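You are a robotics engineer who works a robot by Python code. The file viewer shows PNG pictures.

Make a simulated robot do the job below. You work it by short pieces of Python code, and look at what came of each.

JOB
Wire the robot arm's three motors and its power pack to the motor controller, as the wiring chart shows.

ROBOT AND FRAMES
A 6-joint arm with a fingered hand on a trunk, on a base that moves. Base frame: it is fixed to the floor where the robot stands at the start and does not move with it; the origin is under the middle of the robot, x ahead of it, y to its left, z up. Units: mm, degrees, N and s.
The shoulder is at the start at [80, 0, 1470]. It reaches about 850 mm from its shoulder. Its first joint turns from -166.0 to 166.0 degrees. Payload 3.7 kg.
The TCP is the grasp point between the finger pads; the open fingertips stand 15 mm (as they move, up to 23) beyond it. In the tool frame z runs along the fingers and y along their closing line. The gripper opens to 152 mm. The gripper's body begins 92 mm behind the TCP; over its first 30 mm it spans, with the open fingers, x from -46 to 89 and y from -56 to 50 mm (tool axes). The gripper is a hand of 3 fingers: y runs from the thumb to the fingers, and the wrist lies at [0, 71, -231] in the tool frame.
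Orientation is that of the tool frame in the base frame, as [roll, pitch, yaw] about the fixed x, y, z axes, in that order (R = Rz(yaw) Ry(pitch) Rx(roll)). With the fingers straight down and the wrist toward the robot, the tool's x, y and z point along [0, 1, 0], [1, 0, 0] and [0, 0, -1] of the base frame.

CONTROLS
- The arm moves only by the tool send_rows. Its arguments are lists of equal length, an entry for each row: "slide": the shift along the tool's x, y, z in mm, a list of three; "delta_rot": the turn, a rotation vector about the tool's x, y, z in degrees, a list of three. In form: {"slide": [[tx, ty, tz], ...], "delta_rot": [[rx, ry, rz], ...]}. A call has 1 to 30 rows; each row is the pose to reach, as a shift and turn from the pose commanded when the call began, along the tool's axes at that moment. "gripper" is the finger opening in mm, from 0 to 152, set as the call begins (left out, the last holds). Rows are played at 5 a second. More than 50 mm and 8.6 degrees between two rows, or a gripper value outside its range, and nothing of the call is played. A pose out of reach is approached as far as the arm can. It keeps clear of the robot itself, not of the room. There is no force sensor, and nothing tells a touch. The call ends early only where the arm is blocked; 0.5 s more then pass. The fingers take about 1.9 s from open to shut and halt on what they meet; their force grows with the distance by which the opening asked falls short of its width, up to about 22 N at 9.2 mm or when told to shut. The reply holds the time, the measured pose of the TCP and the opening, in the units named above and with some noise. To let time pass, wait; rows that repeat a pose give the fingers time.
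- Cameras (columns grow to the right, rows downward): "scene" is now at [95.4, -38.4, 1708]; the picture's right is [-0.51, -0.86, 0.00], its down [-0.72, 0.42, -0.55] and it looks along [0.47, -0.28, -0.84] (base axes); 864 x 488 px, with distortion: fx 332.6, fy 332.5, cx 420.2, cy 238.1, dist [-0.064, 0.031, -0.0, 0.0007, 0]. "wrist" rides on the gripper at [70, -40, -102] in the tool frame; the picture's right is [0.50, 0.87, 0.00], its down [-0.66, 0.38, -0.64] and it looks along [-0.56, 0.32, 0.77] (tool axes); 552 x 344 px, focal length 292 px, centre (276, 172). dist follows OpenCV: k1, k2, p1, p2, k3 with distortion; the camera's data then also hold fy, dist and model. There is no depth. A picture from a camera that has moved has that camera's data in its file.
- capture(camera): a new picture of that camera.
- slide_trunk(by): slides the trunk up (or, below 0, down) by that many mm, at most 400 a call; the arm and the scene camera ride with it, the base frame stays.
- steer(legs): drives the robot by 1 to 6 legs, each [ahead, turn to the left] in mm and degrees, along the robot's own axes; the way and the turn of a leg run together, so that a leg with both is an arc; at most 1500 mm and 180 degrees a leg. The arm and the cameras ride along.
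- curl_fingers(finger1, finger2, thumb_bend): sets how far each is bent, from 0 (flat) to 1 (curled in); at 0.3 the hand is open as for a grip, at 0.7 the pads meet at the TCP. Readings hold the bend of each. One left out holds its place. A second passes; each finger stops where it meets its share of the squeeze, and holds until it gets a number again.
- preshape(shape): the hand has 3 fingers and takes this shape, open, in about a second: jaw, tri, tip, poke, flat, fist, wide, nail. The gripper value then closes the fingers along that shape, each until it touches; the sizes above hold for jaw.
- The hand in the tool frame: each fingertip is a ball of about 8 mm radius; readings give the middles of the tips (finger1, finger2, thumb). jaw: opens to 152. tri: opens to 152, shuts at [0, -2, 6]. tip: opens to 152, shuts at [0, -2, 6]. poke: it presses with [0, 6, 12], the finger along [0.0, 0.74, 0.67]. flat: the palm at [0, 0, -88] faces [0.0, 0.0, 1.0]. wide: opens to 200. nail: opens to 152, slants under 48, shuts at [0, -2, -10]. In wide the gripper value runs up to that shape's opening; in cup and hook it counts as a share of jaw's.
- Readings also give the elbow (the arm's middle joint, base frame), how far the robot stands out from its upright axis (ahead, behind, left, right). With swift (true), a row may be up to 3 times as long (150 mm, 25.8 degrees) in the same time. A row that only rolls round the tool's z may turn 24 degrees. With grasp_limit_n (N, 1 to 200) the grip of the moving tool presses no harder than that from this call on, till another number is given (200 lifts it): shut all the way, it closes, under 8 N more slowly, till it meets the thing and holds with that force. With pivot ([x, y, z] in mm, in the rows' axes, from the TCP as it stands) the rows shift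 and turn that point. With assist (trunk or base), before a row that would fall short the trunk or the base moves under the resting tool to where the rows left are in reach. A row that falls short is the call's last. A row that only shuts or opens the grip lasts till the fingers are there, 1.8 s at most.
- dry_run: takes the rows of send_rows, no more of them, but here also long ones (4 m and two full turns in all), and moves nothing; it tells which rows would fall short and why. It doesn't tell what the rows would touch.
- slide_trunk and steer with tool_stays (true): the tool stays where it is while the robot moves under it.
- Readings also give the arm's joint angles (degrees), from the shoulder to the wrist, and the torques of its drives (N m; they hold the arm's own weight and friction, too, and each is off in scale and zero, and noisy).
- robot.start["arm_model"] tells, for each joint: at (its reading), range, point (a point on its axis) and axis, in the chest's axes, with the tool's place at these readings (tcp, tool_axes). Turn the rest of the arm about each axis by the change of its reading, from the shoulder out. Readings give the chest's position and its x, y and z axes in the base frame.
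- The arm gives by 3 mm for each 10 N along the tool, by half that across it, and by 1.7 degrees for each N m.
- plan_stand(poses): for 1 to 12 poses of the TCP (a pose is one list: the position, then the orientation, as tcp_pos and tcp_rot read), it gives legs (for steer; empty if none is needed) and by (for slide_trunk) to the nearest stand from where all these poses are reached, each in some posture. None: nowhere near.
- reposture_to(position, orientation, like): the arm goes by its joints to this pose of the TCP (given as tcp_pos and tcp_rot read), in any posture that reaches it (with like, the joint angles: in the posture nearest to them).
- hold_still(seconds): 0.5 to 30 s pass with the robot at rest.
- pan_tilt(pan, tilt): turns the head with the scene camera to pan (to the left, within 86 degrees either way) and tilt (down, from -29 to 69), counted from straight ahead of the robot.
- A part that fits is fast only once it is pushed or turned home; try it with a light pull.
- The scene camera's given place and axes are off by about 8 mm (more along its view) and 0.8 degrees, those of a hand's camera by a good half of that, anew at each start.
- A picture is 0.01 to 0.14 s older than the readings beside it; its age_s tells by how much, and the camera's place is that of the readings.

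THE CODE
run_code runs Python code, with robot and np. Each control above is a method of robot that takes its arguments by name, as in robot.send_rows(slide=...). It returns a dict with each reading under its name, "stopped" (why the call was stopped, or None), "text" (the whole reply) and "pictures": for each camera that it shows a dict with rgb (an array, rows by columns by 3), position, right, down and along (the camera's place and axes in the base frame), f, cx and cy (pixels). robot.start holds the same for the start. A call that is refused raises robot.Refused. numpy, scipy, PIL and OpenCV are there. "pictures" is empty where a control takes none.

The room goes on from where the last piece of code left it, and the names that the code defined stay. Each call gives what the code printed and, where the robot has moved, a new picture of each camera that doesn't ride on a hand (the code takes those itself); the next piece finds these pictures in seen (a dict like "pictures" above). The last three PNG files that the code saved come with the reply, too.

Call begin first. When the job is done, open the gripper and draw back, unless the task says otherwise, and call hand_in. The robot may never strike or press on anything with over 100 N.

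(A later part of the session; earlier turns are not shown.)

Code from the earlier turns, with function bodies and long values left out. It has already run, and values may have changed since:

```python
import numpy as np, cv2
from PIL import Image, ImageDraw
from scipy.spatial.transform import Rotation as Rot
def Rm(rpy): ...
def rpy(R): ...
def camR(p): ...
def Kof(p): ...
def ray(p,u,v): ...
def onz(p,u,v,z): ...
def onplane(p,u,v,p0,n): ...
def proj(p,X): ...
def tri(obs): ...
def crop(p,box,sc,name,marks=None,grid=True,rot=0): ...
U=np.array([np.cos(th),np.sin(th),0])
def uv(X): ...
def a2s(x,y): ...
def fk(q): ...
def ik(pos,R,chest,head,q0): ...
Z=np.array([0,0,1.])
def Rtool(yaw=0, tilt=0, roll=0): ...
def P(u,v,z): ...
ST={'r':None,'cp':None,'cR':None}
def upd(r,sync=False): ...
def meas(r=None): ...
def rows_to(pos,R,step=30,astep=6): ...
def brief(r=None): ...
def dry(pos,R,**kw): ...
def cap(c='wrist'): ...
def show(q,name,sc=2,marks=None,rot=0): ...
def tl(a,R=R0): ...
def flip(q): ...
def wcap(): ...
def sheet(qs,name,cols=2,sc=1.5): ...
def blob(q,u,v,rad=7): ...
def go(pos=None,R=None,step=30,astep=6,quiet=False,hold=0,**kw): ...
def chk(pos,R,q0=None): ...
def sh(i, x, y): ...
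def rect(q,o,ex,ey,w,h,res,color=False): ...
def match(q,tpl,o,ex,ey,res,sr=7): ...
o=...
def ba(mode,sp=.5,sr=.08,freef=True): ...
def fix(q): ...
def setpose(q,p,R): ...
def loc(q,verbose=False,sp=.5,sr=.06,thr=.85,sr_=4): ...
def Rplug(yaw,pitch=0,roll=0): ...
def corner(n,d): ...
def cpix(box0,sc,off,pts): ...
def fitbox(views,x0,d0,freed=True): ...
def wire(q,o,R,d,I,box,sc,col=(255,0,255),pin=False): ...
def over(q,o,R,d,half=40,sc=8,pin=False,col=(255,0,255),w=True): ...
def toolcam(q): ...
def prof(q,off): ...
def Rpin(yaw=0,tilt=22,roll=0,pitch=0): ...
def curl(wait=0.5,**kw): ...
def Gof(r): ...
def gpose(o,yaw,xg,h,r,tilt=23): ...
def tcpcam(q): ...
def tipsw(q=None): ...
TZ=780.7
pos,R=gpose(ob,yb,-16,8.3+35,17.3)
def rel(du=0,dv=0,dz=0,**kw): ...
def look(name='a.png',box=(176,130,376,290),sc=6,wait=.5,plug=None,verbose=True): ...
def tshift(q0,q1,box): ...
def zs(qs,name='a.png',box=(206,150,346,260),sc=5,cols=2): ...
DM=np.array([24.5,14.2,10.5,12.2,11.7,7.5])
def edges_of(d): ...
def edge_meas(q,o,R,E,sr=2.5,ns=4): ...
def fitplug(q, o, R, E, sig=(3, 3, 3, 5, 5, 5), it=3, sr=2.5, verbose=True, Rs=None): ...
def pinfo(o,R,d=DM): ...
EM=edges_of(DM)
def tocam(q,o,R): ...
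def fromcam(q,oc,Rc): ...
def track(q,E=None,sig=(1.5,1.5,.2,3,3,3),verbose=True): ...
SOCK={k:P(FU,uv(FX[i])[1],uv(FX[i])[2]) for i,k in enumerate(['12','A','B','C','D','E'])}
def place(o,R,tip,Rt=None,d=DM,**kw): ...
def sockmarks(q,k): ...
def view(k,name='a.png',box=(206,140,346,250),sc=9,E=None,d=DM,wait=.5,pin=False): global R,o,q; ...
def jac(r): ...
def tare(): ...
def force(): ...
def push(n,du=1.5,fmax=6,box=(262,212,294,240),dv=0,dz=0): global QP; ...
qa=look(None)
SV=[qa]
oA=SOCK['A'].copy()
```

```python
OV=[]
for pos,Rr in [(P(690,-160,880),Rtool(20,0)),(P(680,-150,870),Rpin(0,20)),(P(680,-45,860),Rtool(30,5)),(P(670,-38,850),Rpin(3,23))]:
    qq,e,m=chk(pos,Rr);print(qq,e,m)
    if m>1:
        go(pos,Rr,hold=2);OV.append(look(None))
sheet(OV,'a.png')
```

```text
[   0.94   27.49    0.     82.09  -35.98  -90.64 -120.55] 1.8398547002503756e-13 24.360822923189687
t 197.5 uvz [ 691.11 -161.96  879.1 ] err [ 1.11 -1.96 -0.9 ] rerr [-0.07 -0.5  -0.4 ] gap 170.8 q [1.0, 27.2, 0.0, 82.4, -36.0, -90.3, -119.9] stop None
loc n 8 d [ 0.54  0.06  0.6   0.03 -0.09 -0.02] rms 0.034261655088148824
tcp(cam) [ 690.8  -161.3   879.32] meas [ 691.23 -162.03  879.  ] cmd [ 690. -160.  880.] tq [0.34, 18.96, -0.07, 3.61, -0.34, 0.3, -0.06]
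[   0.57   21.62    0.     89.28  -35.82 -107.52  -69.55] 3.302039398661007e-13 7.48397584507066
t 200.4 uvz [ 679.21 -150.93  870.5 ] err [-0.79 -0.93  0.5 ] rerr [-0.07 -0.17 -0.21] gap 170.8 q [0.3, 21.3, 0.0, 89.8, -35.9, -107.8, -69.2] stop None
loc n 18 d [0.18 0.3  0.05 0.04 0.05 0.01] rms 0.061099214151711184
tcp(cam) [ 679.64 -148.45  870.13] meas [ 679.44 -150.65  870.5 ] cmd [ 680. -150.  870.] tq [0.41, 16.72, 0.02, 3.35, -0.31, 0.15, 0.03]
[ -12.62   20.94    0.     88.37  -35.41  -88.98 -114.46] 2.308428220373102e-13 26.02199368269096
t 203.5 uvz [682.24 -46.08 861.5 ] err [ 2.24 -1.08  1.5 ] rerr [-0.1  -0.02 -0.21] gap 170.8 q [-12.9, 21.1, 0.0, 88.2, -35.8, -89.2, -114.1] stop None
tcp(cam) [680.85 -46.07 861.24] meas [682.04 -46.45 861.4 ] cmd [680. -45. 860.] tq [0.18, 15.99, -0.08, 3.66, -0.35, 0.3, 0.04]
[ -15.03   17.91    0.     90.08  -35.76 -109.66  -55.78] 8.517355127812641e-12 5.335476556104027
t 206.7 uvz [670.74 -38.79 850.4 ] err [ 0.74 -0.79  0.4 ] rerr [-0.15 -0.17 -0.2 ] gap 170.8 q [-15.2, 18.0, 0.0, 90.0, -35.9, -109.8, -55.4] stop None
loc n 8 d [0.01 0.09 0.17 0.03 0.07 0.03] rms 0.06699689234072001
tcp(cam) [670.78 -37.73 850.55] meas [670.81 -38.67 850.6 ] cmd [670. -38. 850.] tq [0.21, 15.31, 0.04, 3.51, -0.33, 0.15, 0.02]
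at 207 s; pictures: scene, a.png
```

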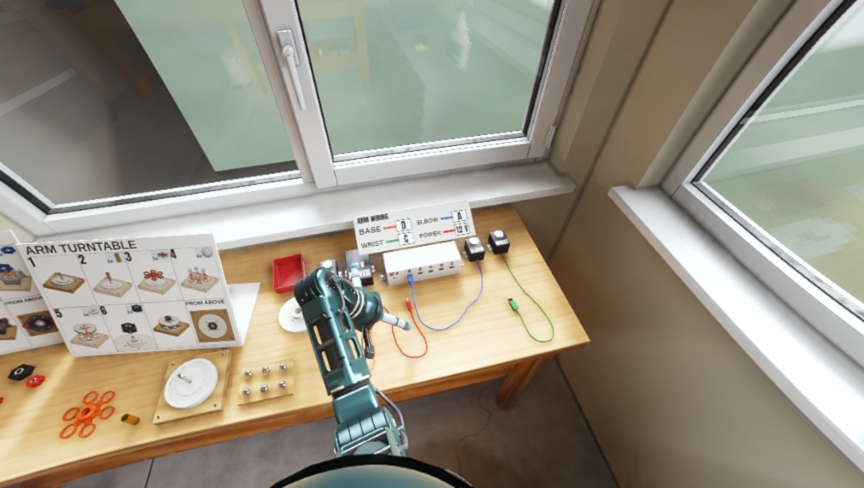

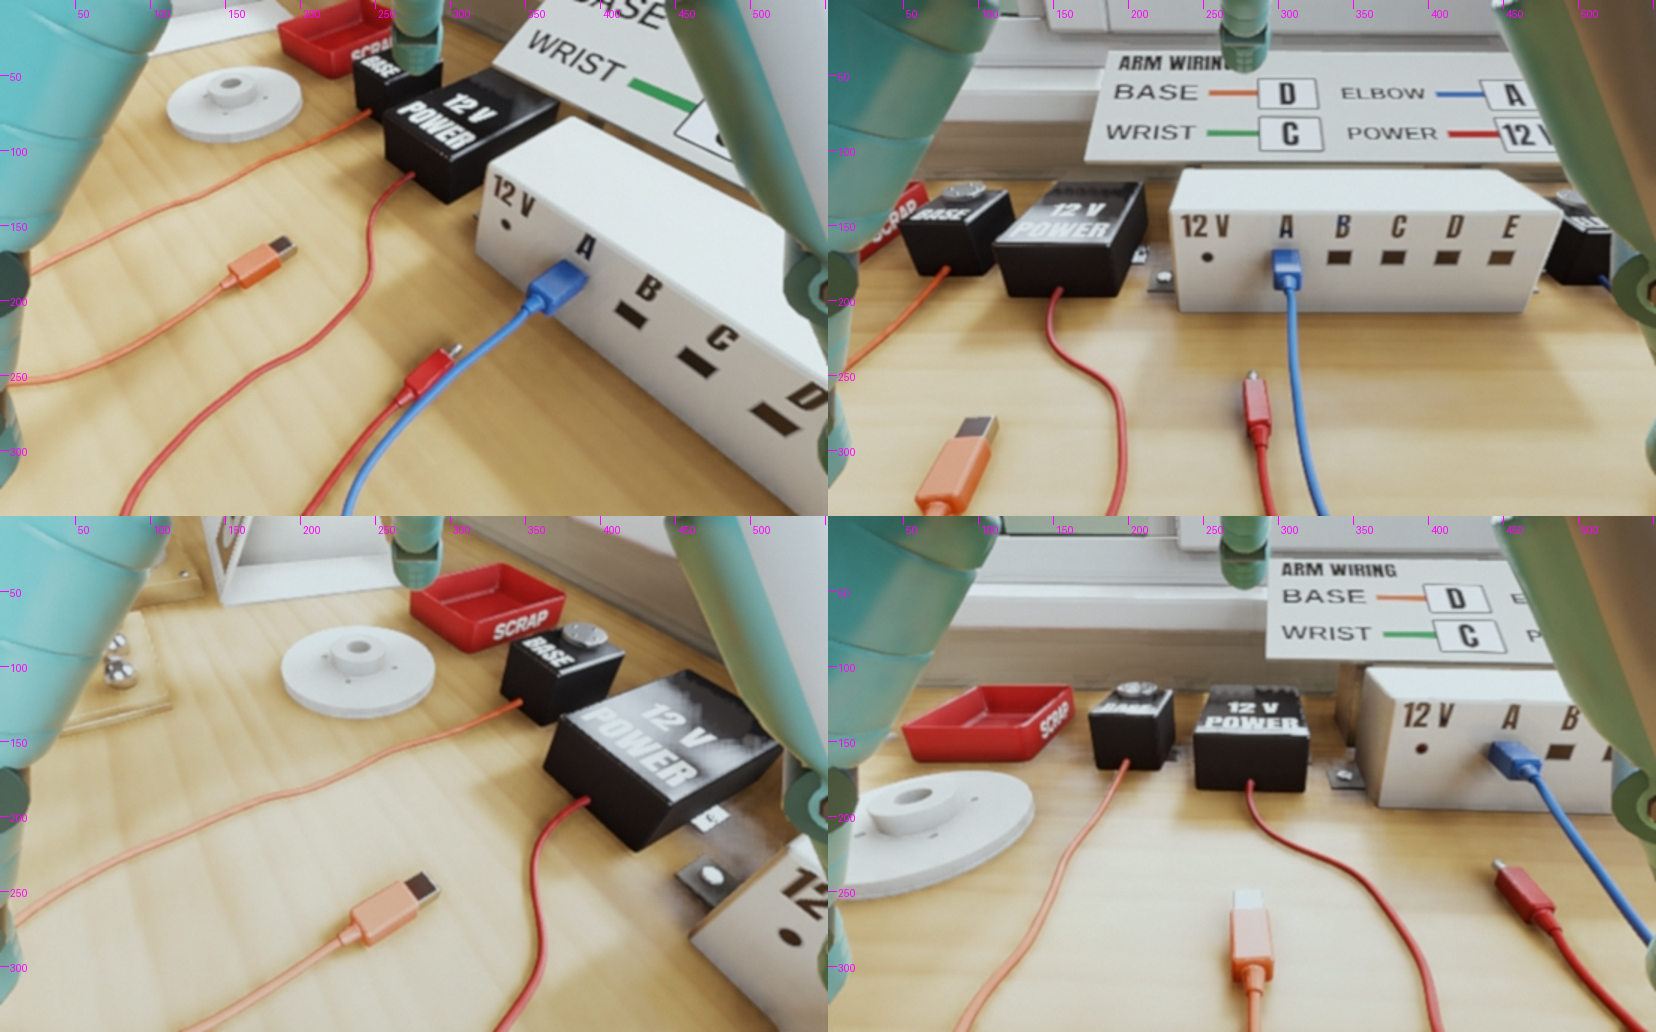

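```python
def guess(q,tip,rear,d=DM):
    a=onz(q,*tip,TZ+d[2]/2+d[5]/2);b=onz(q,*rear,TZ+d[2]);t=uv(a)-uv(b);yaw=np.degrees(np.arctan2(t[1],t[0]));print('len',np.hypot(*t[:2]))
    Rp=Rplug(yaw);o=a-Rp[:,0]*d[3];o[2]=TZ+d[2]/2;return o,Rp
oo,Ro=guess(OV[3],((1248-828)/1.5-.5,(889-516)/1.5-.5),((1252-828)/1.5-.5,(956-516)/1.5-.5))
oo,Ro=fitplug(OV[3],oo,Ro,EM,sig=(3,3,.1,.3,.3,3));print(pinfo(oo,Ro))
Image.fromarray(np.hstack([over(t,oo,Ro,DM,40,7,col=(0,0,255)) for t in (OV[0],OV[2],OV[3])])).save('a.png')
curl(finger1=.62,thumb_bend=.62,wait=1.5)
```

```text
len 35.02159128497252
fit [-0.24 -0.24 -0.01 -0.03  0.16 -0.29] {'tip': (-0.06, 6), 'nl': (0.33, 21), 'nr': (-1.4, 8), 'bl': (-0.34, 14), 'br': (0.15, 29), 'rl': (-0.15, 40), 'rr': (0.21, 72), 'rt': (0.84, 40)}
front [685.93 -40.33 785.94] tip [698.11 -39.5  785.9 ] yaw,pitch,roll [ 3.91  0.16 -0.03]
bend [0.62, 0.0, 0.62] tips [[22.0, 12.4, 6.3], [-98.7, 56.9, -13.1], [-0.2, -27.8, 9.3]] gap 30.3
at 210 s; pictures: scene, a.png
```

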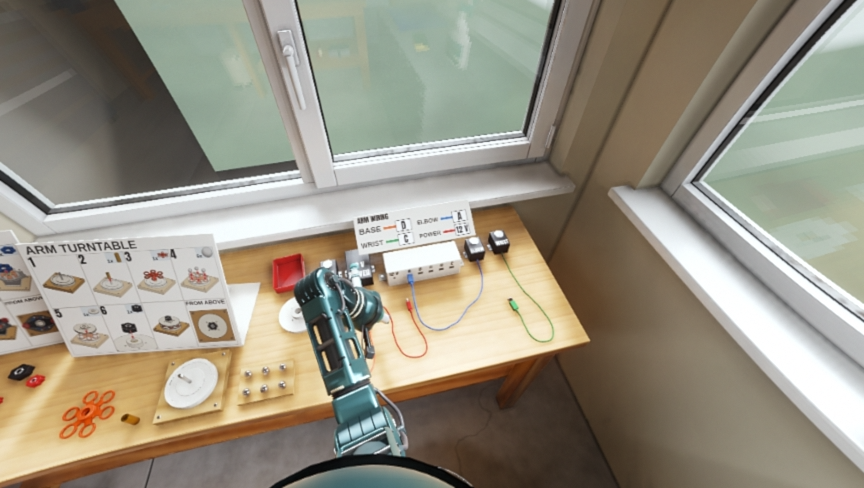

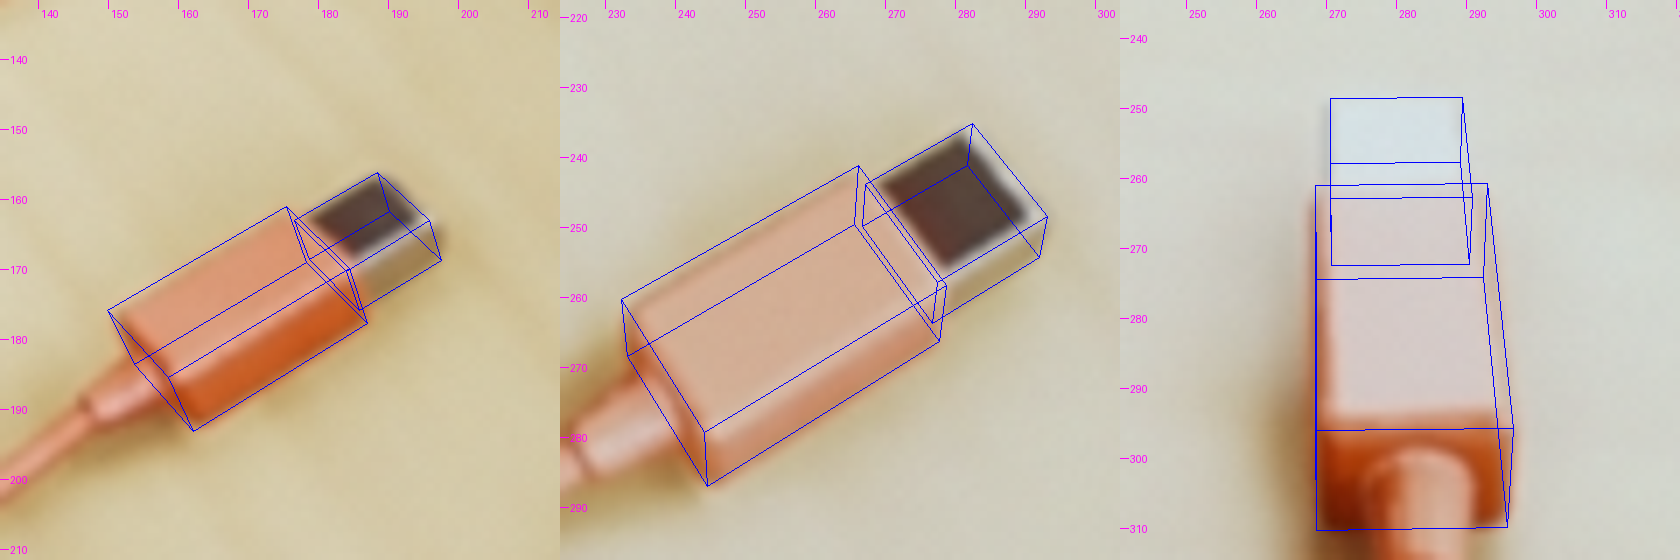

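```python
def yawof(R): t=uv(R[:,0]);return np.degrees(np.arctan2(t[1],t[0]))
def tcp_for(o,R,back,dz): 
    y=yawof(R);t=o+Rplug(y)@np.array([-back,.4,0]);t[2]=800.5+dz;return t,Rpin(y,23)
def servo(q,t,Rt=None,**kw):
    p,Rr=tcpcam(q);Rn_=ST['cR'] if Rt is None else Rt@Rr.T@ST['cR']
    return go(ST['cp']+t-p,Rn_,**kw)
t,Rt=tcp_for(oo,Ro,10.5,18);servo(OV[3],t,Rt,step=10)
curl(finger1=.59,thumb_bend=.59);curl(finger1=.632,thumb_bend=.632)
q=look(None);oo,Ro=fitplug(q,oo,Ro,EM,sig=(3,3,.1,.3,.3,2));print(pinfo(oo,Ro))
servo(q,*tcp_for(oo,Ro,10.5,3),step=5)
q=look(None);oo,Ro=fitplug(q,oo,Ro,EM,sig=(3,3,.1,.3,.3,1));print(pinfo(oo,Ro));tare()
servo(q,tcp_for(oo,Ro,10.5,0)[0],step=2)
q=look('a.png',plug=(oo,Ro,DM));print(force())
```

```text
t 211.1 uvz [675.13 -41.23 818.1 ] err [ 0.48 -0.31  0.15] rerr [-0.33 -0.16 -0.08] gap 26.5 q [-14.6, 17.7, 0.0, 83.4, -34.7, -103.3, -52.8] stop None
bend [0.59, 0.0, 0.59] tips [[24.6, 15.1, 6.1], [-98.7, 56.9, -13.1], [-0.4, -29.6, 6.8]] gap 35.3
bend [0.63, 0.0, 0.62] tips [[19.1, 10.1, 6.3], [-98.7, 56.9, -13.1], [0.2, -21.9, 6.4]] gap 22.4
loc n 2 d [-0.04 -0.25  0.13  0.   -0.01 -0.03] rms 0.06912014376563518
tcp(cam) [674.91 -39.92 818.38] meas [675.24 -40.88 818.5 ] cmd [674.65 -40.92 817.95] tq [0.25, 15.2, 0.04, 3.63, -0.33, 0.1, 0.08]
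fit [-0.12 -0.1   0.01 -0.03  0.42 -0.09] {'tip': (0.78, 1), 'nl': (0.07, 17), 'nr': (-1.18, 2), 'bl': (-0.55, 18), 'br': (0.22, 41), 'rl': (-0.13, 41), 'rr': (0.2, 88), 'rt': (1.0, 63)}
front [685.82 -40.44 785.94] tip [698.   -39.63 785.82] yaw,pitch,roll [ 3.82  0.58 -0.07]
t 215.2 uvz [676.4  -43.35 803.7 ] err [ 1.33 -1.61  0.63] rerr [-0.04 -0.42 -0.14] gap 22.4 q [-14.2, 17.6, 0.0, 80.5, -33.9, -100.4, -51.2] stop None
tcp(cam) [676.17 -41.32 803.81] meas [676.37 -43.25 803.9 ] cmd [675.06 -41.74 803.07] tq [0.03, 15.15, -0.13, 3.44, -0.34, 0.08, 0.1]
fit [-0.16 -0.47  0.   -0.09  0.5  -0.42] {'tip': (-0.32, 3), 'nl': (0.09, 13), 'nr': (-0.37, 4), 'bl': (-0.57, 21), 'br': (0.03, 50), 'rl': (-0.14, 41), 'rr': (0.22, 87), 'rt': (0.69, 68)}
front [685.69 -40.92 785.95] tip [697.87 -40.2  785.72] yaw,pitch,roll [ 3.39  1.08 -0.16]
t 216.6 uvz [675.53 -41.52 800.6 ] err [1.45 0.04 0.84] rerr [-0.04 -0.42 -0.14] gap 22.0 q [-14.3, 17.6, 0.0, 79.7, -33.8, -99.8, -50.7] stop None
tcp(cam) [674.83 -40.89 801.71] meas [675.25 -41.61 802.1 ] cmd [674.09 -41.56 799.76] tq [0.19, 14.46, -0.1, 2.89, -0.21, 0.09, 0.06]
[ 0.5  -0.01 -2.13]
at 217 s; pictures: scene, a.png
```

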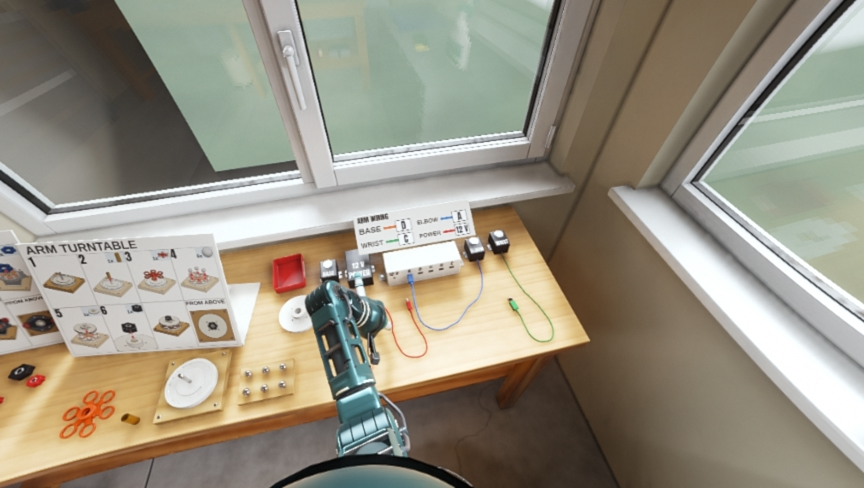

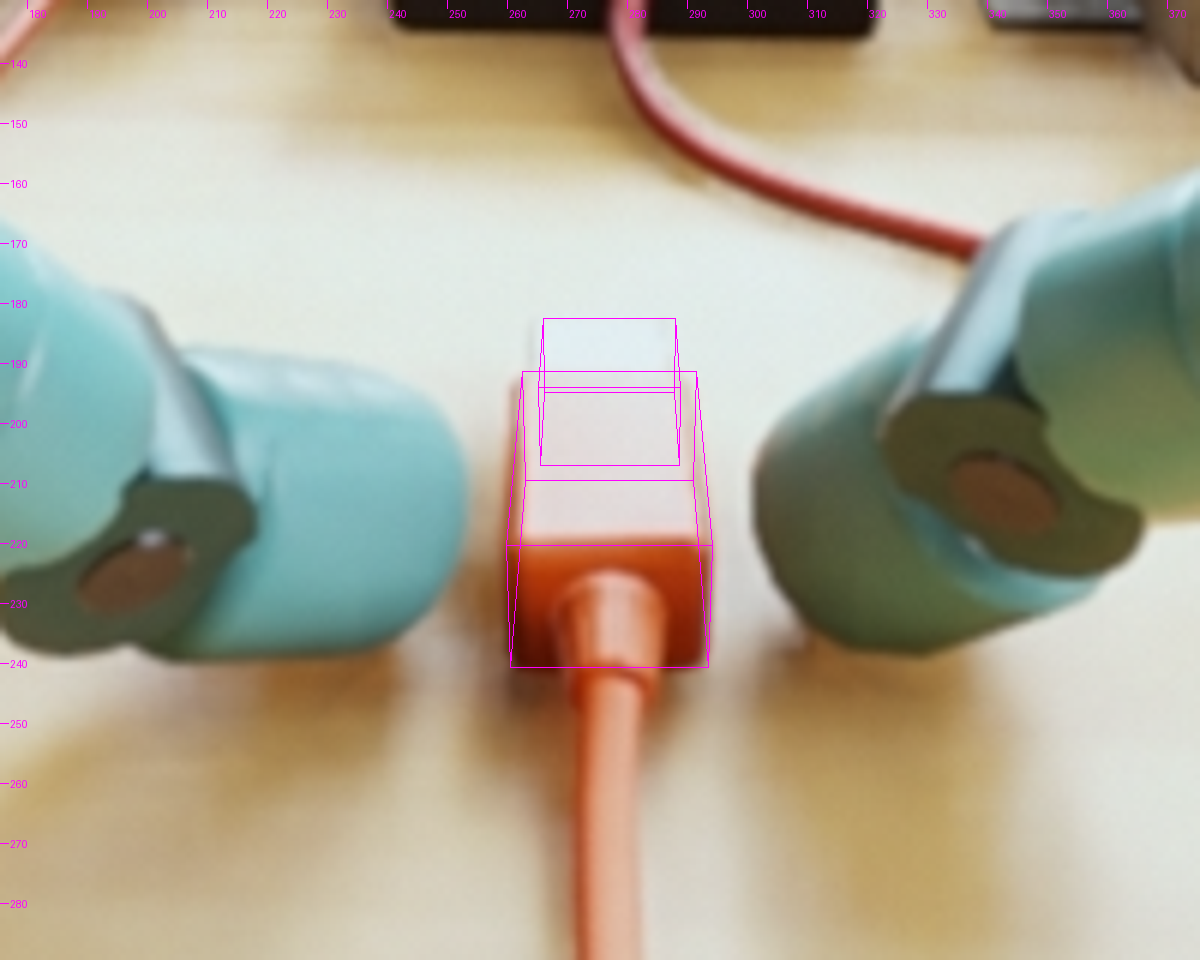

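```python
rel(dz=.5,quiet=True)
qs=[look(None)]
curl(finger1=.68,thumb_bend=.678,wait=0);qs.append(look(None,wait=1));print(ST['r']['fingertips'],force())
rel(dz=6,step=2,quiet=True);qs.append(look(None))
rel(dz=25,step=4,quiet=True);qs.append(look(None,wait=1));print(ST['r']['fingertips'])
zs(qs)
```

```text
tcp(cam) [675.7  -39.64 799.98] meas [676.73 -40.64 800.5 ] cmd [674.09 -41.56 800.26] tq [0.17, 14.69, -0.13, 3.14, -0.29, 0.07, 0.11]
bend [0.65, 0.0, 0.66] tips [[13.8, 7.5, 8.1], [-98.7, 56.9, -13.1], [0.0, -13.8, 5.7]] gap 11.3
loc n 2 d [-0.27 -0.13  0.42 -0.08  0.05 -0.  ] rms 0.06375331200852152
tcp(cam) [675.29 -40.02 800.73] meas [676.63 -40.67 800.9 ] cmd [674.09 -41.56 800.26] tq [0.55, 14.67, -0.11, 3.3, -0.38, 0.1, 0.11]
[[13.8, 7.5, 8.1], [-98.7, 56.9, -13.1], [0.0, -13.8, 5.7]] [ 0.45 -0.53 -1.15]
loc n 3 d [-0.52  0.08 -0.11  0.01  0.   -0.  ] rms 0.06218735823372154
tcp(cam) [675.17 -41.31 806.64] meas [676.78 -43.23 806.8 ] cmd [674.09 -41.56 806.26] tq [0.2, 15.39, 0.03, 3.63, -0.34, 0.11, 0.07]
loc n 4 d [-0.05  0.19  0.26 -0.04  0.04  0.03] rms 0.041836138434416935
tcp(cam) [674.16 -39.91 830.73] meas [674.12 -41.32 830.5 ] cmd [674.09 -41.56 831.26] tq [0.18, 15.21, -0.03, 3.61, -0.34, 0.11, 0.08]
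[[13.8, 7.5, 8.1], [-98.7, 56.9, -13.1], [0.0, -13.8, 5.7]]
at 225 s; pictures: scene, a.png
```

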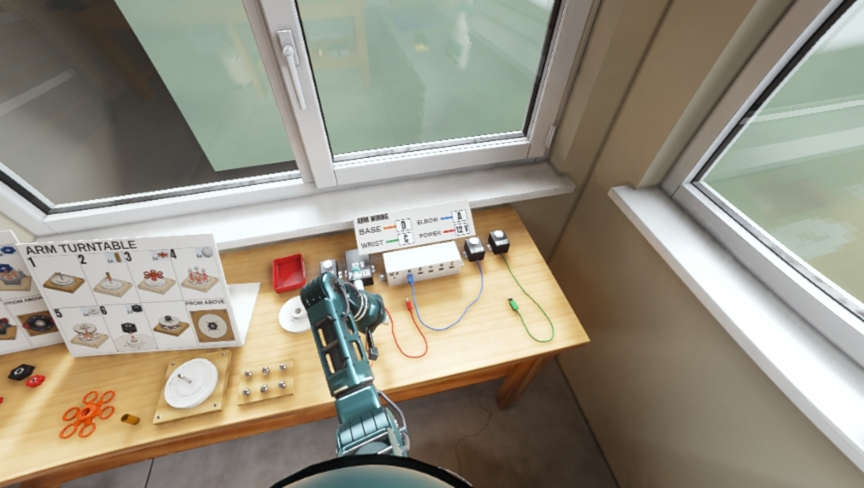

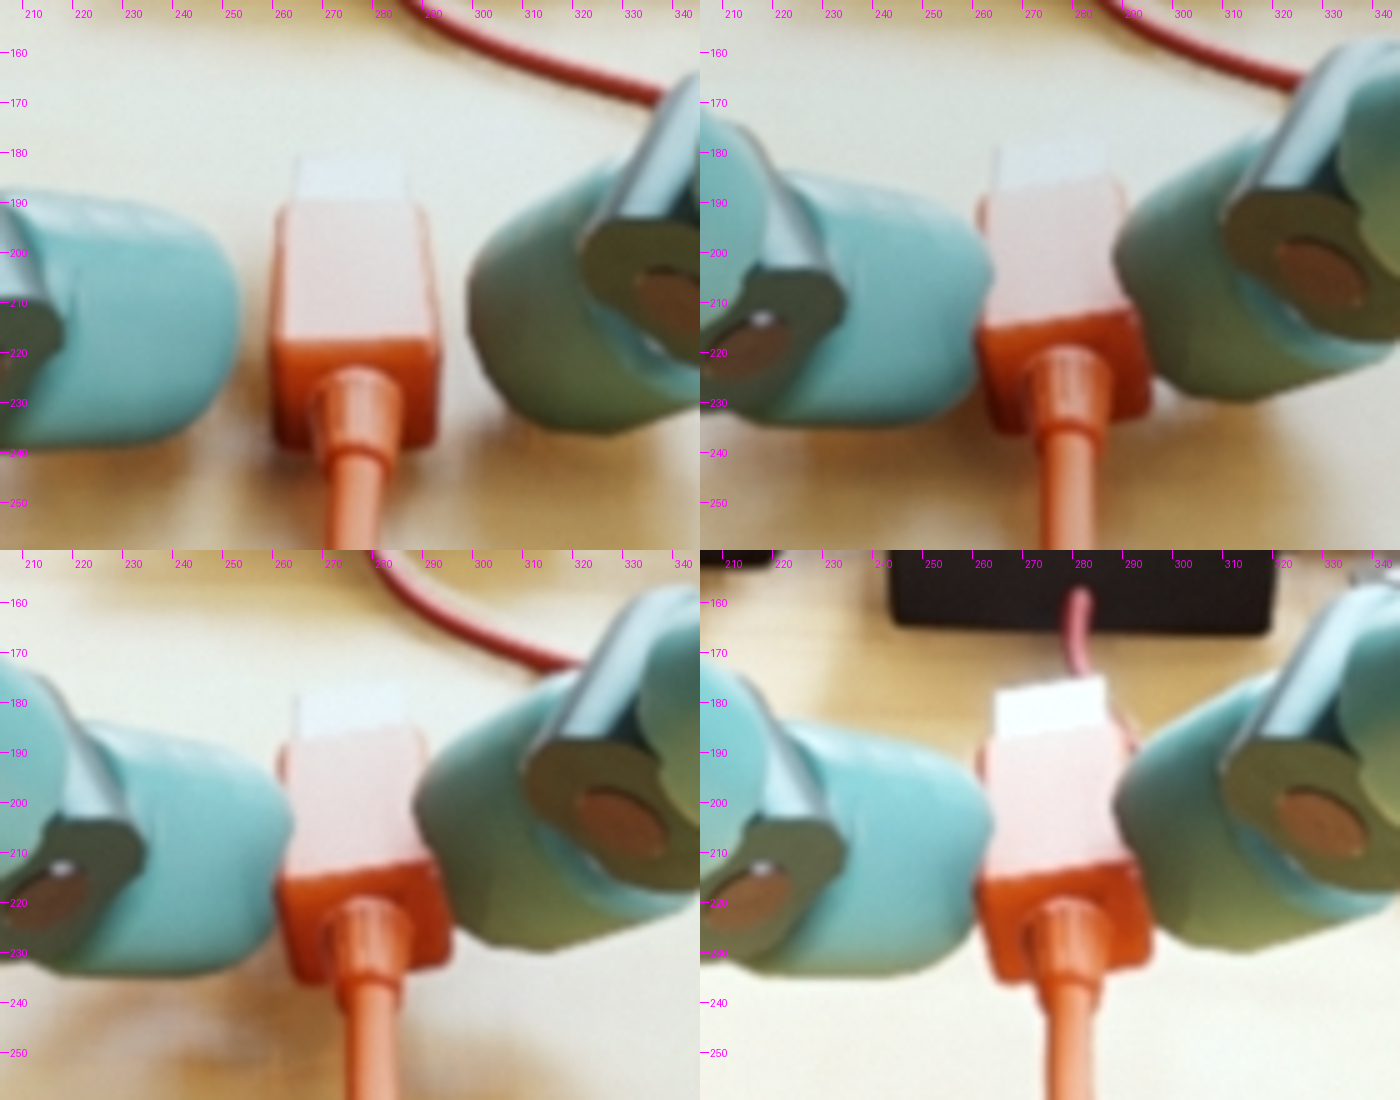

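```python
o0,R0_=fitplug(qs[0],oo,Ro,EM,sig=(3,3,.1,.3,.3,1));print(pinfo(o0,R0_))
oc,Rc=tocam(qs[0],o0,R0_)
o1,R1=fromcam(qs[3],oc,Rc);R1=R1@Rot.from_rotvec(np.radians([-7,0,0])).as_matrix();o1=o1+R1[:,0]*1.5+Z*1.2
IH=tocam(qs[3],o1,R1);o1,R1=track(qs[3],sig=(1.5,1.5,.7,4,3,3));print(pinfo(o1,R1));IH=tocam(qs[3],o1,R1);print(IH[0],oc)
Image.fromarray(over(qs[3],o1,R1,DM,40,10,col=(0,0,255))).save('a.png')
for t in [P(670,-90,835),P(670,-180,838),P(700,-262,830)]:
    Rr=Rplug(0,1,0)@R1.T@ST['cR'];print(chk(t+Z*15,Rr))
```

```text
fit [-0.38  1.34 -0.01 -0.04  0.25 -0.37] {'tip': (-0.58, 3), 'nl': (0.07, 9), 'bl': (-0.43, 14), 'br': (0.15, 36), 'rl': (-0.21, 39), 'rr': (0.26, 82), 'rt': (0.44, 68)}
front [685.24 -39.6  785.95] tip [697.42 -38.96 785.66] yaw,pitch,roll [ 3.02  1.33 -0.21]
fit [ 0.14 -0.58 -0.09 -1.68 -2.04  1.83] {'tip': (0.13, 64), 'nl': (0.18, 53), 'nr': (-0.23, 55), 'bl': (-0.28, 85), 'br': (0.2, 97), 'rl': (-0.23, 106), 'rr': (0.33, 69), 'rt': (0.36, 83)}
front [685.42 -39.93 818.4 ] tip [697.57 -38.85 818.5 ] yaw,pitch,roll [ 5.1  -0.44 -8.91]
[  0.83  11.27 144.34] [  0.68  13.57 143.56]
(array([  -2.84,   18.5 ,    0.  ,   91.02,  -26.26, -109.45,  -61.34]), np.float64(1.3987526123580168e-13), np.float64(5.549196541236384))
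(array([   9.83,   20.32,    0.  ,   88.83,  -25.24, -103.91,  -72.42]), np.float64(1.9260693362178695e-13), np.float64(11.092438246701164))
(array([ 18.93,  29.76,   0.  ,  71.29, -23.55, -92.91, -77.13]), np.float64(2.445401815625506e-13), np.float64(22.09303856280843))
at 225 s; pictures: a.png
```

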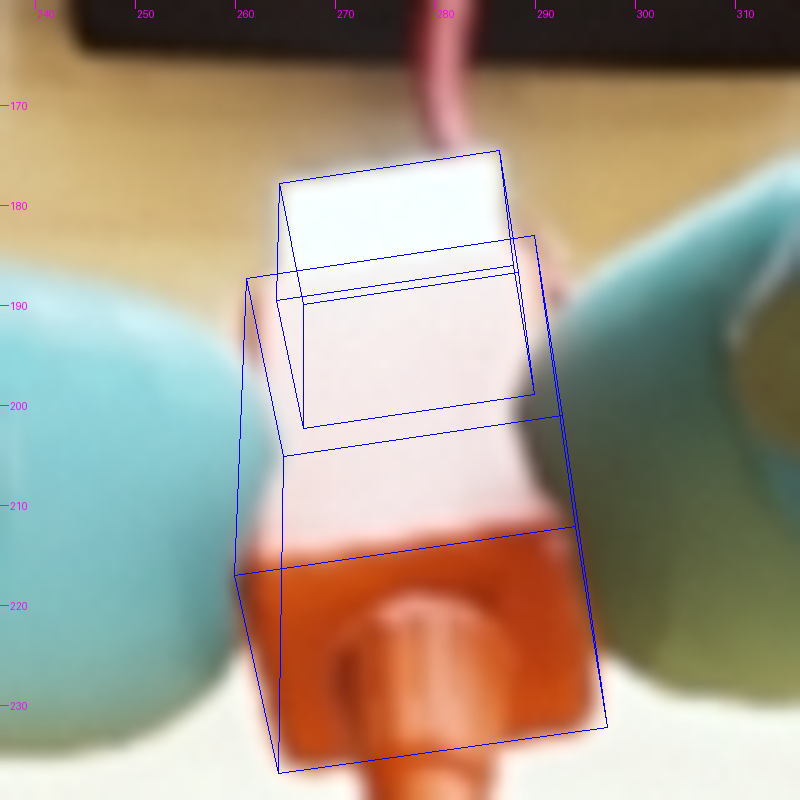

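```python
tare()
place(o1,R1,P(672,-100,836),Rplug(0,1,0),step=8,astep=2);print(force())
view('D',None)
place(o,R,P(668,-200,840),step=8);print(force())
view('D',None)
place(o,R,P(690,-263,830),Rplug(0,1,0),step=8,astep=2);print(force())
view('D',None)
place(o,R,SOCK['D']-U*45+Z*3,Rplug(0,1,0),step=6,astep=2)
view('D');show(q,'b.png')
```

```text
t 227.0 uvz [ 649.45 -102.88  849.8 ] err [ 0.77 -0.27  0.7 ] rerr [-0.01 -0.2   0.27] gap 11.3 q [-1.2, 15.0, 0.0, 96.2, -26.5, -110.0, -63.7] stop None
[ 0.56  0.13 -0.45]
loc n 7 d [ 0.15  0.27  0.4  -0.01  0.09  0.05] rms 0.07646984811103898
tcp(cam) [ 649.55 -101.13  849.53] meas [ 649.58 -102.94  849.7 ] cmd [ 648.69 -102.61  849.1 ] tq [0.19, 14.52, -0.11, 3.45, -0.23, 0.13, 0.07]
fit [ 0.03 -0.08  0.02 -0.41 -0.32 -0.15] {'tip': (0.1, 31), 'nl': (0.25, 26), 'nr': (-0.36, 34), 'bl': (-0.32, 76), 'br': (0.17, 97), 'rl': (-0.24, 103), 'rr': (0.41, 65), 'rt': (0.29, 86)}
front [ 660.46 -100.23  836.93] tip [ 672.66 -100.2   836.73] yaw,pitch,roll [ 0.17  0.92 -0.6 ] tip-socket [-108.14  162.71   17.56]
t 230.4 uvz [ 644.23 -202.86  851.6 ] err [ 0.2  -0.44 -0.77] rerr [-0.07 -0.12 -0.25] gap 11.3 q [13.7, 17.1, 0.0, 93.9, -24.9, -103.9, -76.3] stop None
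[0.22 0.3  1.48]
loc n 15 d [ 0.7   0.17  0.22  0.05 -0.02  0.03] rms 0.026729688647076397
tcp(cam) [ 644.85 -201.01  852.84] meas [ 644.1  -202.79  851.7 ] cmd [ 644.03 -202.41  852.37] tq [0.15, 14.54, -0.16, 3.5, -0.21, 0.15, 0.08]
fit [ 0.   -0.24 -0.01  0.5  -0.74 -0.09] {'tip': (0.11, 33), 'nl': (0.06, 57), 'nr': (-0.07, 51), 'bl': (-0.29, 71), 'br': (0.15, 95), 'rl': (-0.23, 86), 'rr': (0.37, 62), 'rt': (0.31, 83)}
front [ 655.84 -200.16  840.4 ] tip [ 668.03 -200.22  840.31] yaw,pitch,roll [-0.29  0.43  0.38] tip-socket [-112.77   62.68   21.14]
t 233.0 uvz [ 666.03 -263.65  843.  ] err [-0.09  1.59  0.69] rerr [-0.06 -0.06 -0.1 ] gap 11.3 q [20.6, 24.2, 0.0, 80.4, -23.8, -95.6, -80.4] stop None
[0.15 0.24 3.71]
loc n 13 d [-0.26 -0.3  -0.3   0.04 -0.01 -0.02] rms 0.02816737311239596
tcp(cam) [ 666.25 -262.99  842.51] meas [ 666.18 -263.81  843.3 ] cmd [ 666.12 -265.24  842.31] tq [0.32, 17.09, 0.0, 3.93, -0.25, 0.23, 0.08]
fit [ 0.25 -0.22 -0.01  0.1  -0.82 -1.01] {'tip': (0.15, 33), 'nl': (0.23, 50), 'nr': (-0.22, 51), 'bl': (-0.38, 63), 'br': (0.2, 86), 'rl': (-0.19, 83), 'rr': (0.23, 61), 'rt': (0.39, 80)}
front [ 677.08 -262.36  829.92] tip [ 689.28 -262.5   829.71] yaw,pitch,roll [-0.7   1.   -0.35] tip-socket [-91.52   0.4   10.54]
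t 235.5 uvz [ 713.18 -265.5   835.8 ] err [0.5  0.49 1.05] rerr [ 0.13 -0.28 -0.26] gap 11.3 q [18.8, 32.8, 0.0, 64.0, -23.4, -89.0, -76.2] stop None
loc n 12 d [-0.2  -0.02 -0.04  0.    0.04  0.02] rms 0.06442151810648454
tcp(cam) [ 712.66 -264.84  835.31] meas [ 712.89 -265.59  835.8 ] cmd [ 712.68 -265.99  834.75] tq [0.24, 19.41, -0.05, 3.7, -0.18, 0.15, 0.04]
fit [ 0.19 -0.26  0.02 -0.05 -1.01 -1.06] {'tip': (0.15, 31), 'nl': (0.67, 39), 'nr': (-0.71, 35), 'bl': (-0.18, 35), 'br': (0.23, 58), 'rl': (-0.18, 55), 'rr': (0.14, 44), 'rt': (0.28, 82)}
front [ 723.55 -263.9   822.76] tip [ 735.75 -263.93  822.6 ] yaw,pitch,roll [-0.14  0.74  0.06] tip-socket [-45.05  -1.03   3.43]
at 236 s; pictures: scene, a.png, b.png
```

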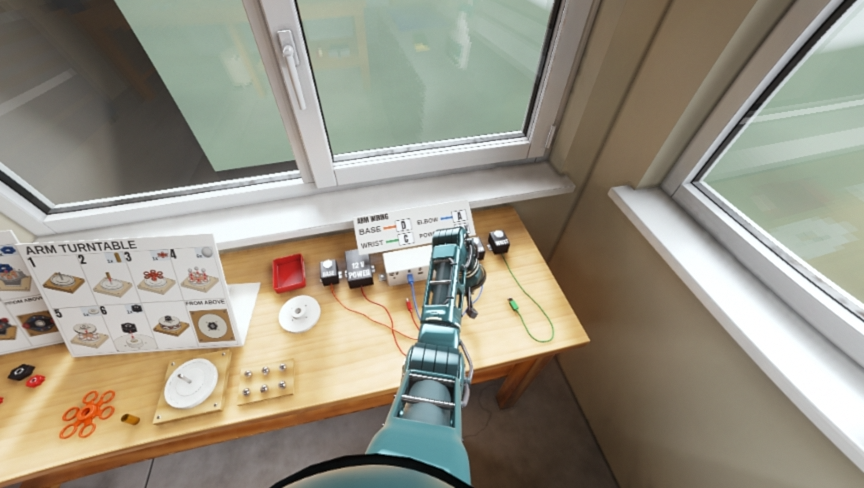

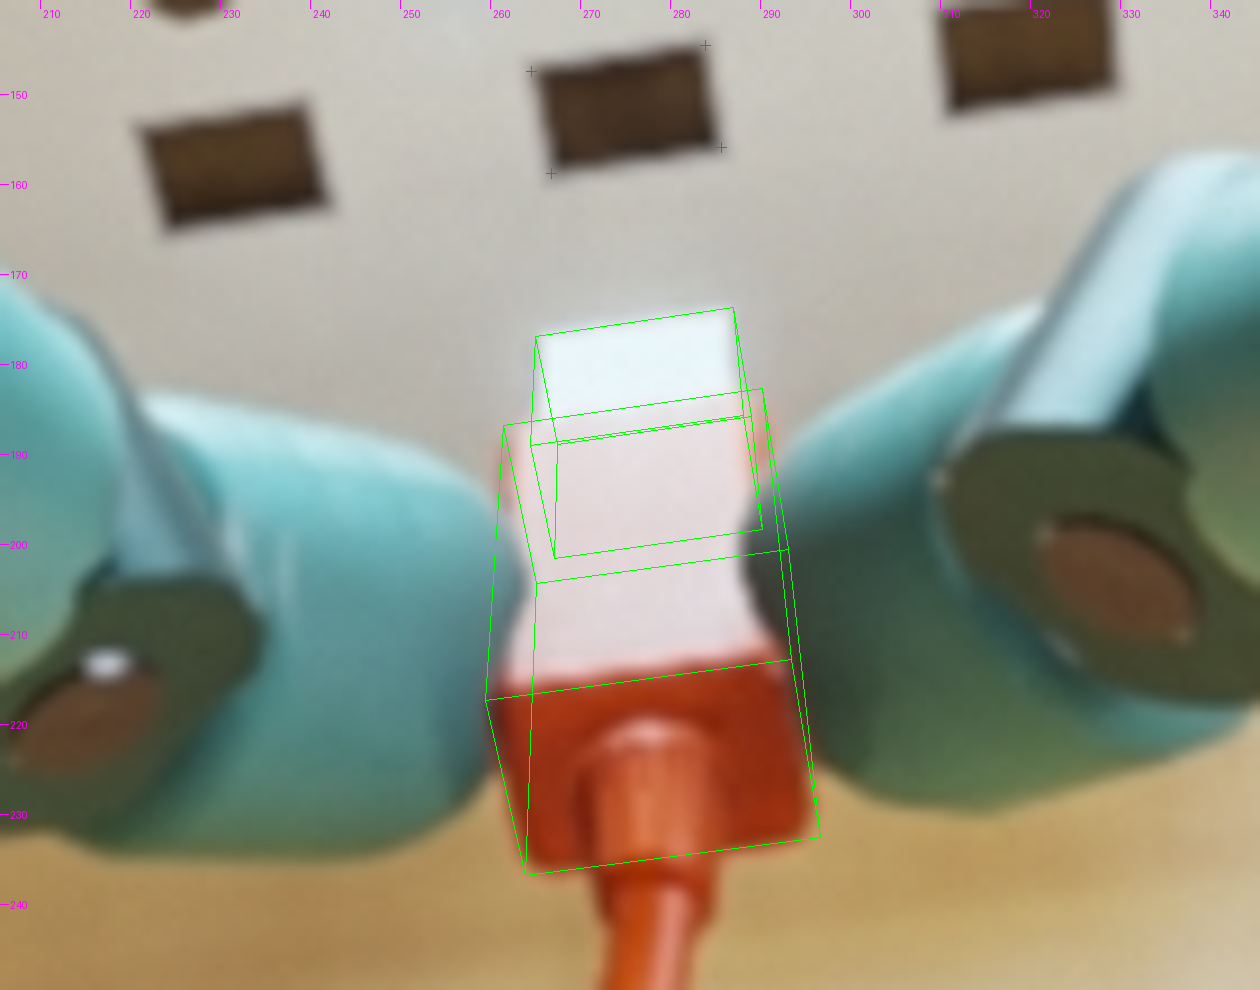

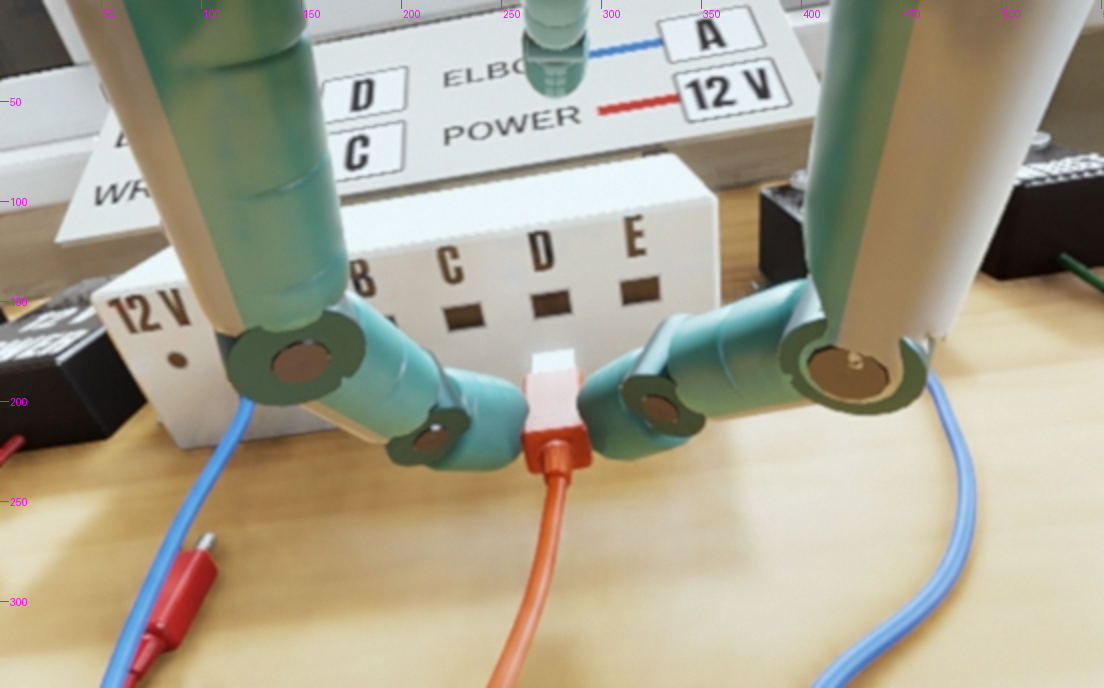

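```python
print(chk(ST['cp']+U*68,ST['cR']))
IH=tocam(q,o,R)
place(o,R,SOCK['D']-U*10,Rplug(0,.8,0),step=6,astep=2)
view('D',None)
place(o,R,SOCK['D']-U*2.5,step=3)
view('D');IH=tocam(q,o,R);tare()
```

```text
(array([ 16.13,  56.41,   0.  ,  15.81, -26.01, -67.86, -63.5 ]), np.float64(2.3844552594150764e-13), np.float64(13.81108354660131))
t 237.6 uvz [ 748.32 -265.65  832.  ] err [ 0.57 -0.65  0.65] rerr [ 0.23 -0.43 -0.38] gap 11.3 q [17.3, 40.8, 0.0, 48.1, -23.8, -82.4, -71.6] stop None
loc n 7 d [-0.39  0.09 -0.01  0.    0.03 -0.01] rms 0.3364453982477932
tcp(cam) [ 747.3  -264.24  831.55] meas [ 747.99 -265.96  831.2 ] cmd [ 747.75 -265.    831.35] tq [0.27, 21.65, -0.03, 3.78, -0.2, 0.17, 0.05]
fit [ 0.26 -0.02 -0.   -0.67 -0.1  -0.65] {'tip': (0.13, 72), 'nl': (0.21, 48), 'nr': (-0.94, 41), 'bl': (-0.26, 21), 'br': (0.19, 31), 'rl': (-0.23, 27), 'rr': (0.25, 29), 'rt': (0.37, 80)}
front [ 758.23 -263.56  819.02] tip [ 770.43 -263.73  818.89] yaw,pitch,roll [-0.8   0.61 -0.58] tip-socket [-10.37  -0.83  -0.28]
t 239.3 uvz [ 756.12 -263.82  830.5 ] err [ 0.51  0.36 -1.12] rerr [ 0.23 -0.43 -0.38] gap 11.3 q [16.9, 42.8, 0.0, 44.1, -24.0, -80.7, -70.4] stop None
loc n 6 d [-1.07 -0.2   0.15 -0.02  0.06 -0.03] rms 0.0824832278111378
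tcp(cam) [ 754.74 -262.93  831.17] meas [ 756.06 -263.94  830.5 ] cmd [ 755.62 -264.18  831.62] tq [0.33, 22.21, 0.04, 3.53, -0.2, 0.14, 0.06]
fit [ 0.1   0.02  0.01 -0.52  0.09 -0.26] {'tip': (0.14, 62), 'nl': (0.26, 71), 'nr': (-0.29, 75), 'bl': (-0.27, 19), 'br': (0.14, 25), 'rl': (-0.24, 34), 'rr': (0.35, 25), 'rt': (0.32, 80)}
front [ 765.64 -262.09  818.59] tip [ 777.83 -262.18  818.42] yaw,pitch,roll [-0.42  0.82 -0.44] tip-socket [-2.97  0.72 -0.75]
at 240 s; pictures: scene, a.png
```

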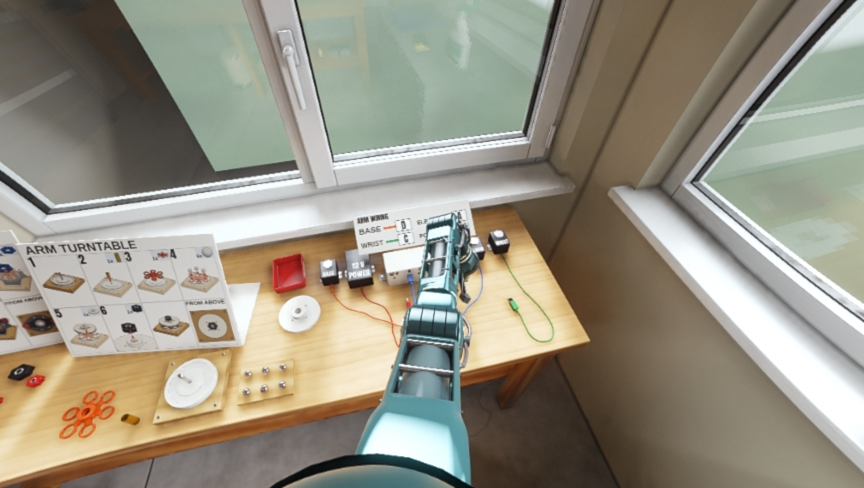

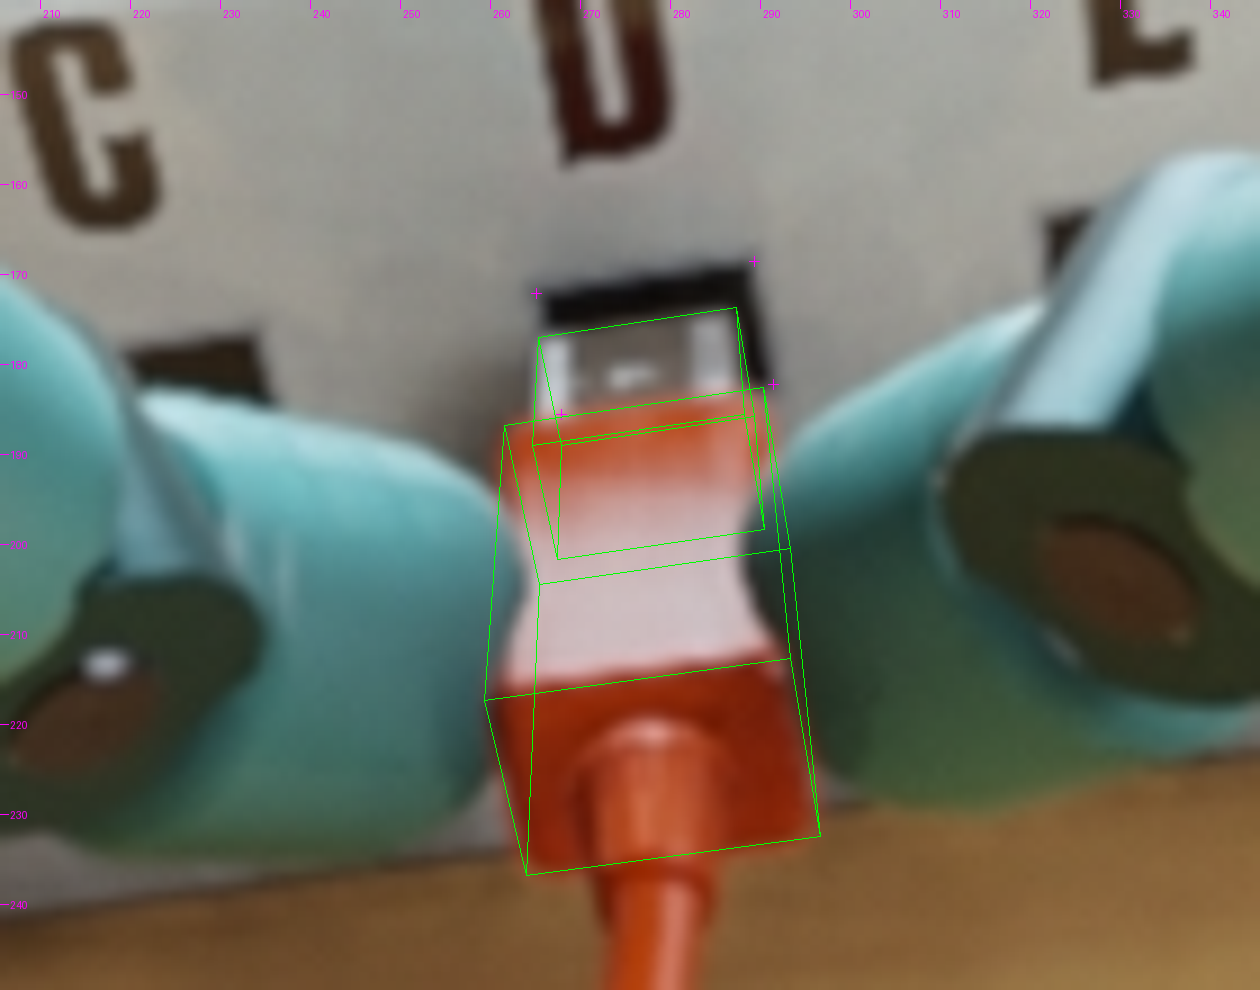

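```python
rel(-15,step=5,quiet=True)
r=robot.slide_trunk(by=-35,tool_stays=True);ST['r']=r;brief(r);print(r['chest position'])
view('D',None)
place(o,R,SOCK['D']-U*8,Rplug(0,.8,0),step=5,astep=2)
view('D',None)
place(o,R,SOCK['D']-U*2.5,step=3)
view('D');IH=tocam(q,o,R);tare()
```

```text
t 241.9 uvz [ 741.63 -263.91  831.5 ] err [ 1.01  0.27 -0.12] rerr [ 0.05 -0.2  -0.24] gap 11.3 q [17.4, 38.6, 0.0, 60.3, -23.6, -91.5, -75.7] stop None
[118.4, -98.7, 1305.7]
loc n 9 d [-0.3   0.3   0.08  0.02  0.03 -0.04] rms 0.0587635303868223
tcp(cam) [ 741.29 -262.91  831.58] meas [ 741.66 -264.    831.2 ] cmd [ 740.62 -264.18  831.62] tq [0.36, 21.7, 0.09, 3.7, -0.21, 0.18, 0.07]
fit [ 0.34 -0.67 -0.07 -1.02 -2.42 -1.05] {'tip': (0.23, 74), 'nl': (0.22, 44), 'nr': (-0.84, 11), 'bl': (-0.35, 26), 'br': (0.32, 40), 'rl': (-0.15, 36), 'rr': (0.07, 33), 'rt': (0.9, 86)}
front [ 752.52 -262.39  819.6 ] tip [ 764.71 -262.69  819.94] yaw,pitch,roll [-1.41 -1.6  -1.46] tip-socket [-16.09   0.21   0.77]
t 243.2 uvz [ 750.7  -265.56  830.4 ] err [ 1.44 -0.26 -1.39] rerr [-0.04 -0.11 -0.31] gap 11.3 q [17.5, 43.5, 0.0, 51.0, -23.2, -89.5, -76.4] stop None
loc n 7 d [-0.53 -0.16  0.43  0.04  0.02 -0.11] rms 0.6966946959293789
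tcp(cam) [ 749.79 -264.48  831.19] meas [ 750.67 -265.46  830.6 ] cmd [ 749.26 -265.29  831.79] tq [0.34, 22.19, -0.07, 3.74, -0.2, 0.15, 0.05]
fit [ 0.06 -0.12  0.03  0.36 -0.39 -0.06] {'tip': (0.12, 68), 'nl': (0.37, 54), 'nr': (-1.35, 28), 'bl': (-0.22, 19), 'br': (0.16, 26), 'rl': (-0.23, 24), 'rr': (0.37, 24), 'rt': (0.24, 75)}
front [ 760.2  -263.21  818.25] tip [ 772.38 -263.03  817.63] yaw,pitch,roll [0.85 2.95 1.02] tip-socket [-8.42 -0.13 -1.54]
t 244.8 uvz [ 755.92 -265.55  833.3 ] err [ 0.74 -0.38 -0.04] rerr [-0.18 -0.1  -0.43] gap 11.3 q [17.2, 45.0, 0.0, 48.5, -23.3, -88.6, -75.6] stop None
loc n 4 d [ 0.13 -0.3  -0.18 -0.03  0.01 -0.01] rms 0.06477275492773613
tcp(cam) [ 755.72 -264.27  832.84] meas [ 755.81 -265.9   833.2 ] cmd [ 755.18 -265.17  833.34] tq [0.37, 22.53, -0.18, 3.77, -0.18, 0.15, 0.06]
fit [ 0.01 -0.09  0.02  0.46 -0.29  0.06] {'tip': (0.09, 59), 'nl': (0.2, 81), 'nr': (-0.34, 67), 'bl': (-0.27, 17), 'br': (0.12, 22), 'rl': (-0.29, 30), 'rr': (0.48, 22), 'rt': (0.24, 71)}
front [ 766.12 -262.94  819.9 ] tip [ 778.3  -262.72  819.27] yaw,pitch,roll [1.02 2.95 1.16] tip-socket [-2.5   0.18  0.1 ]
at 245 s; pictures: scene, a.png
```

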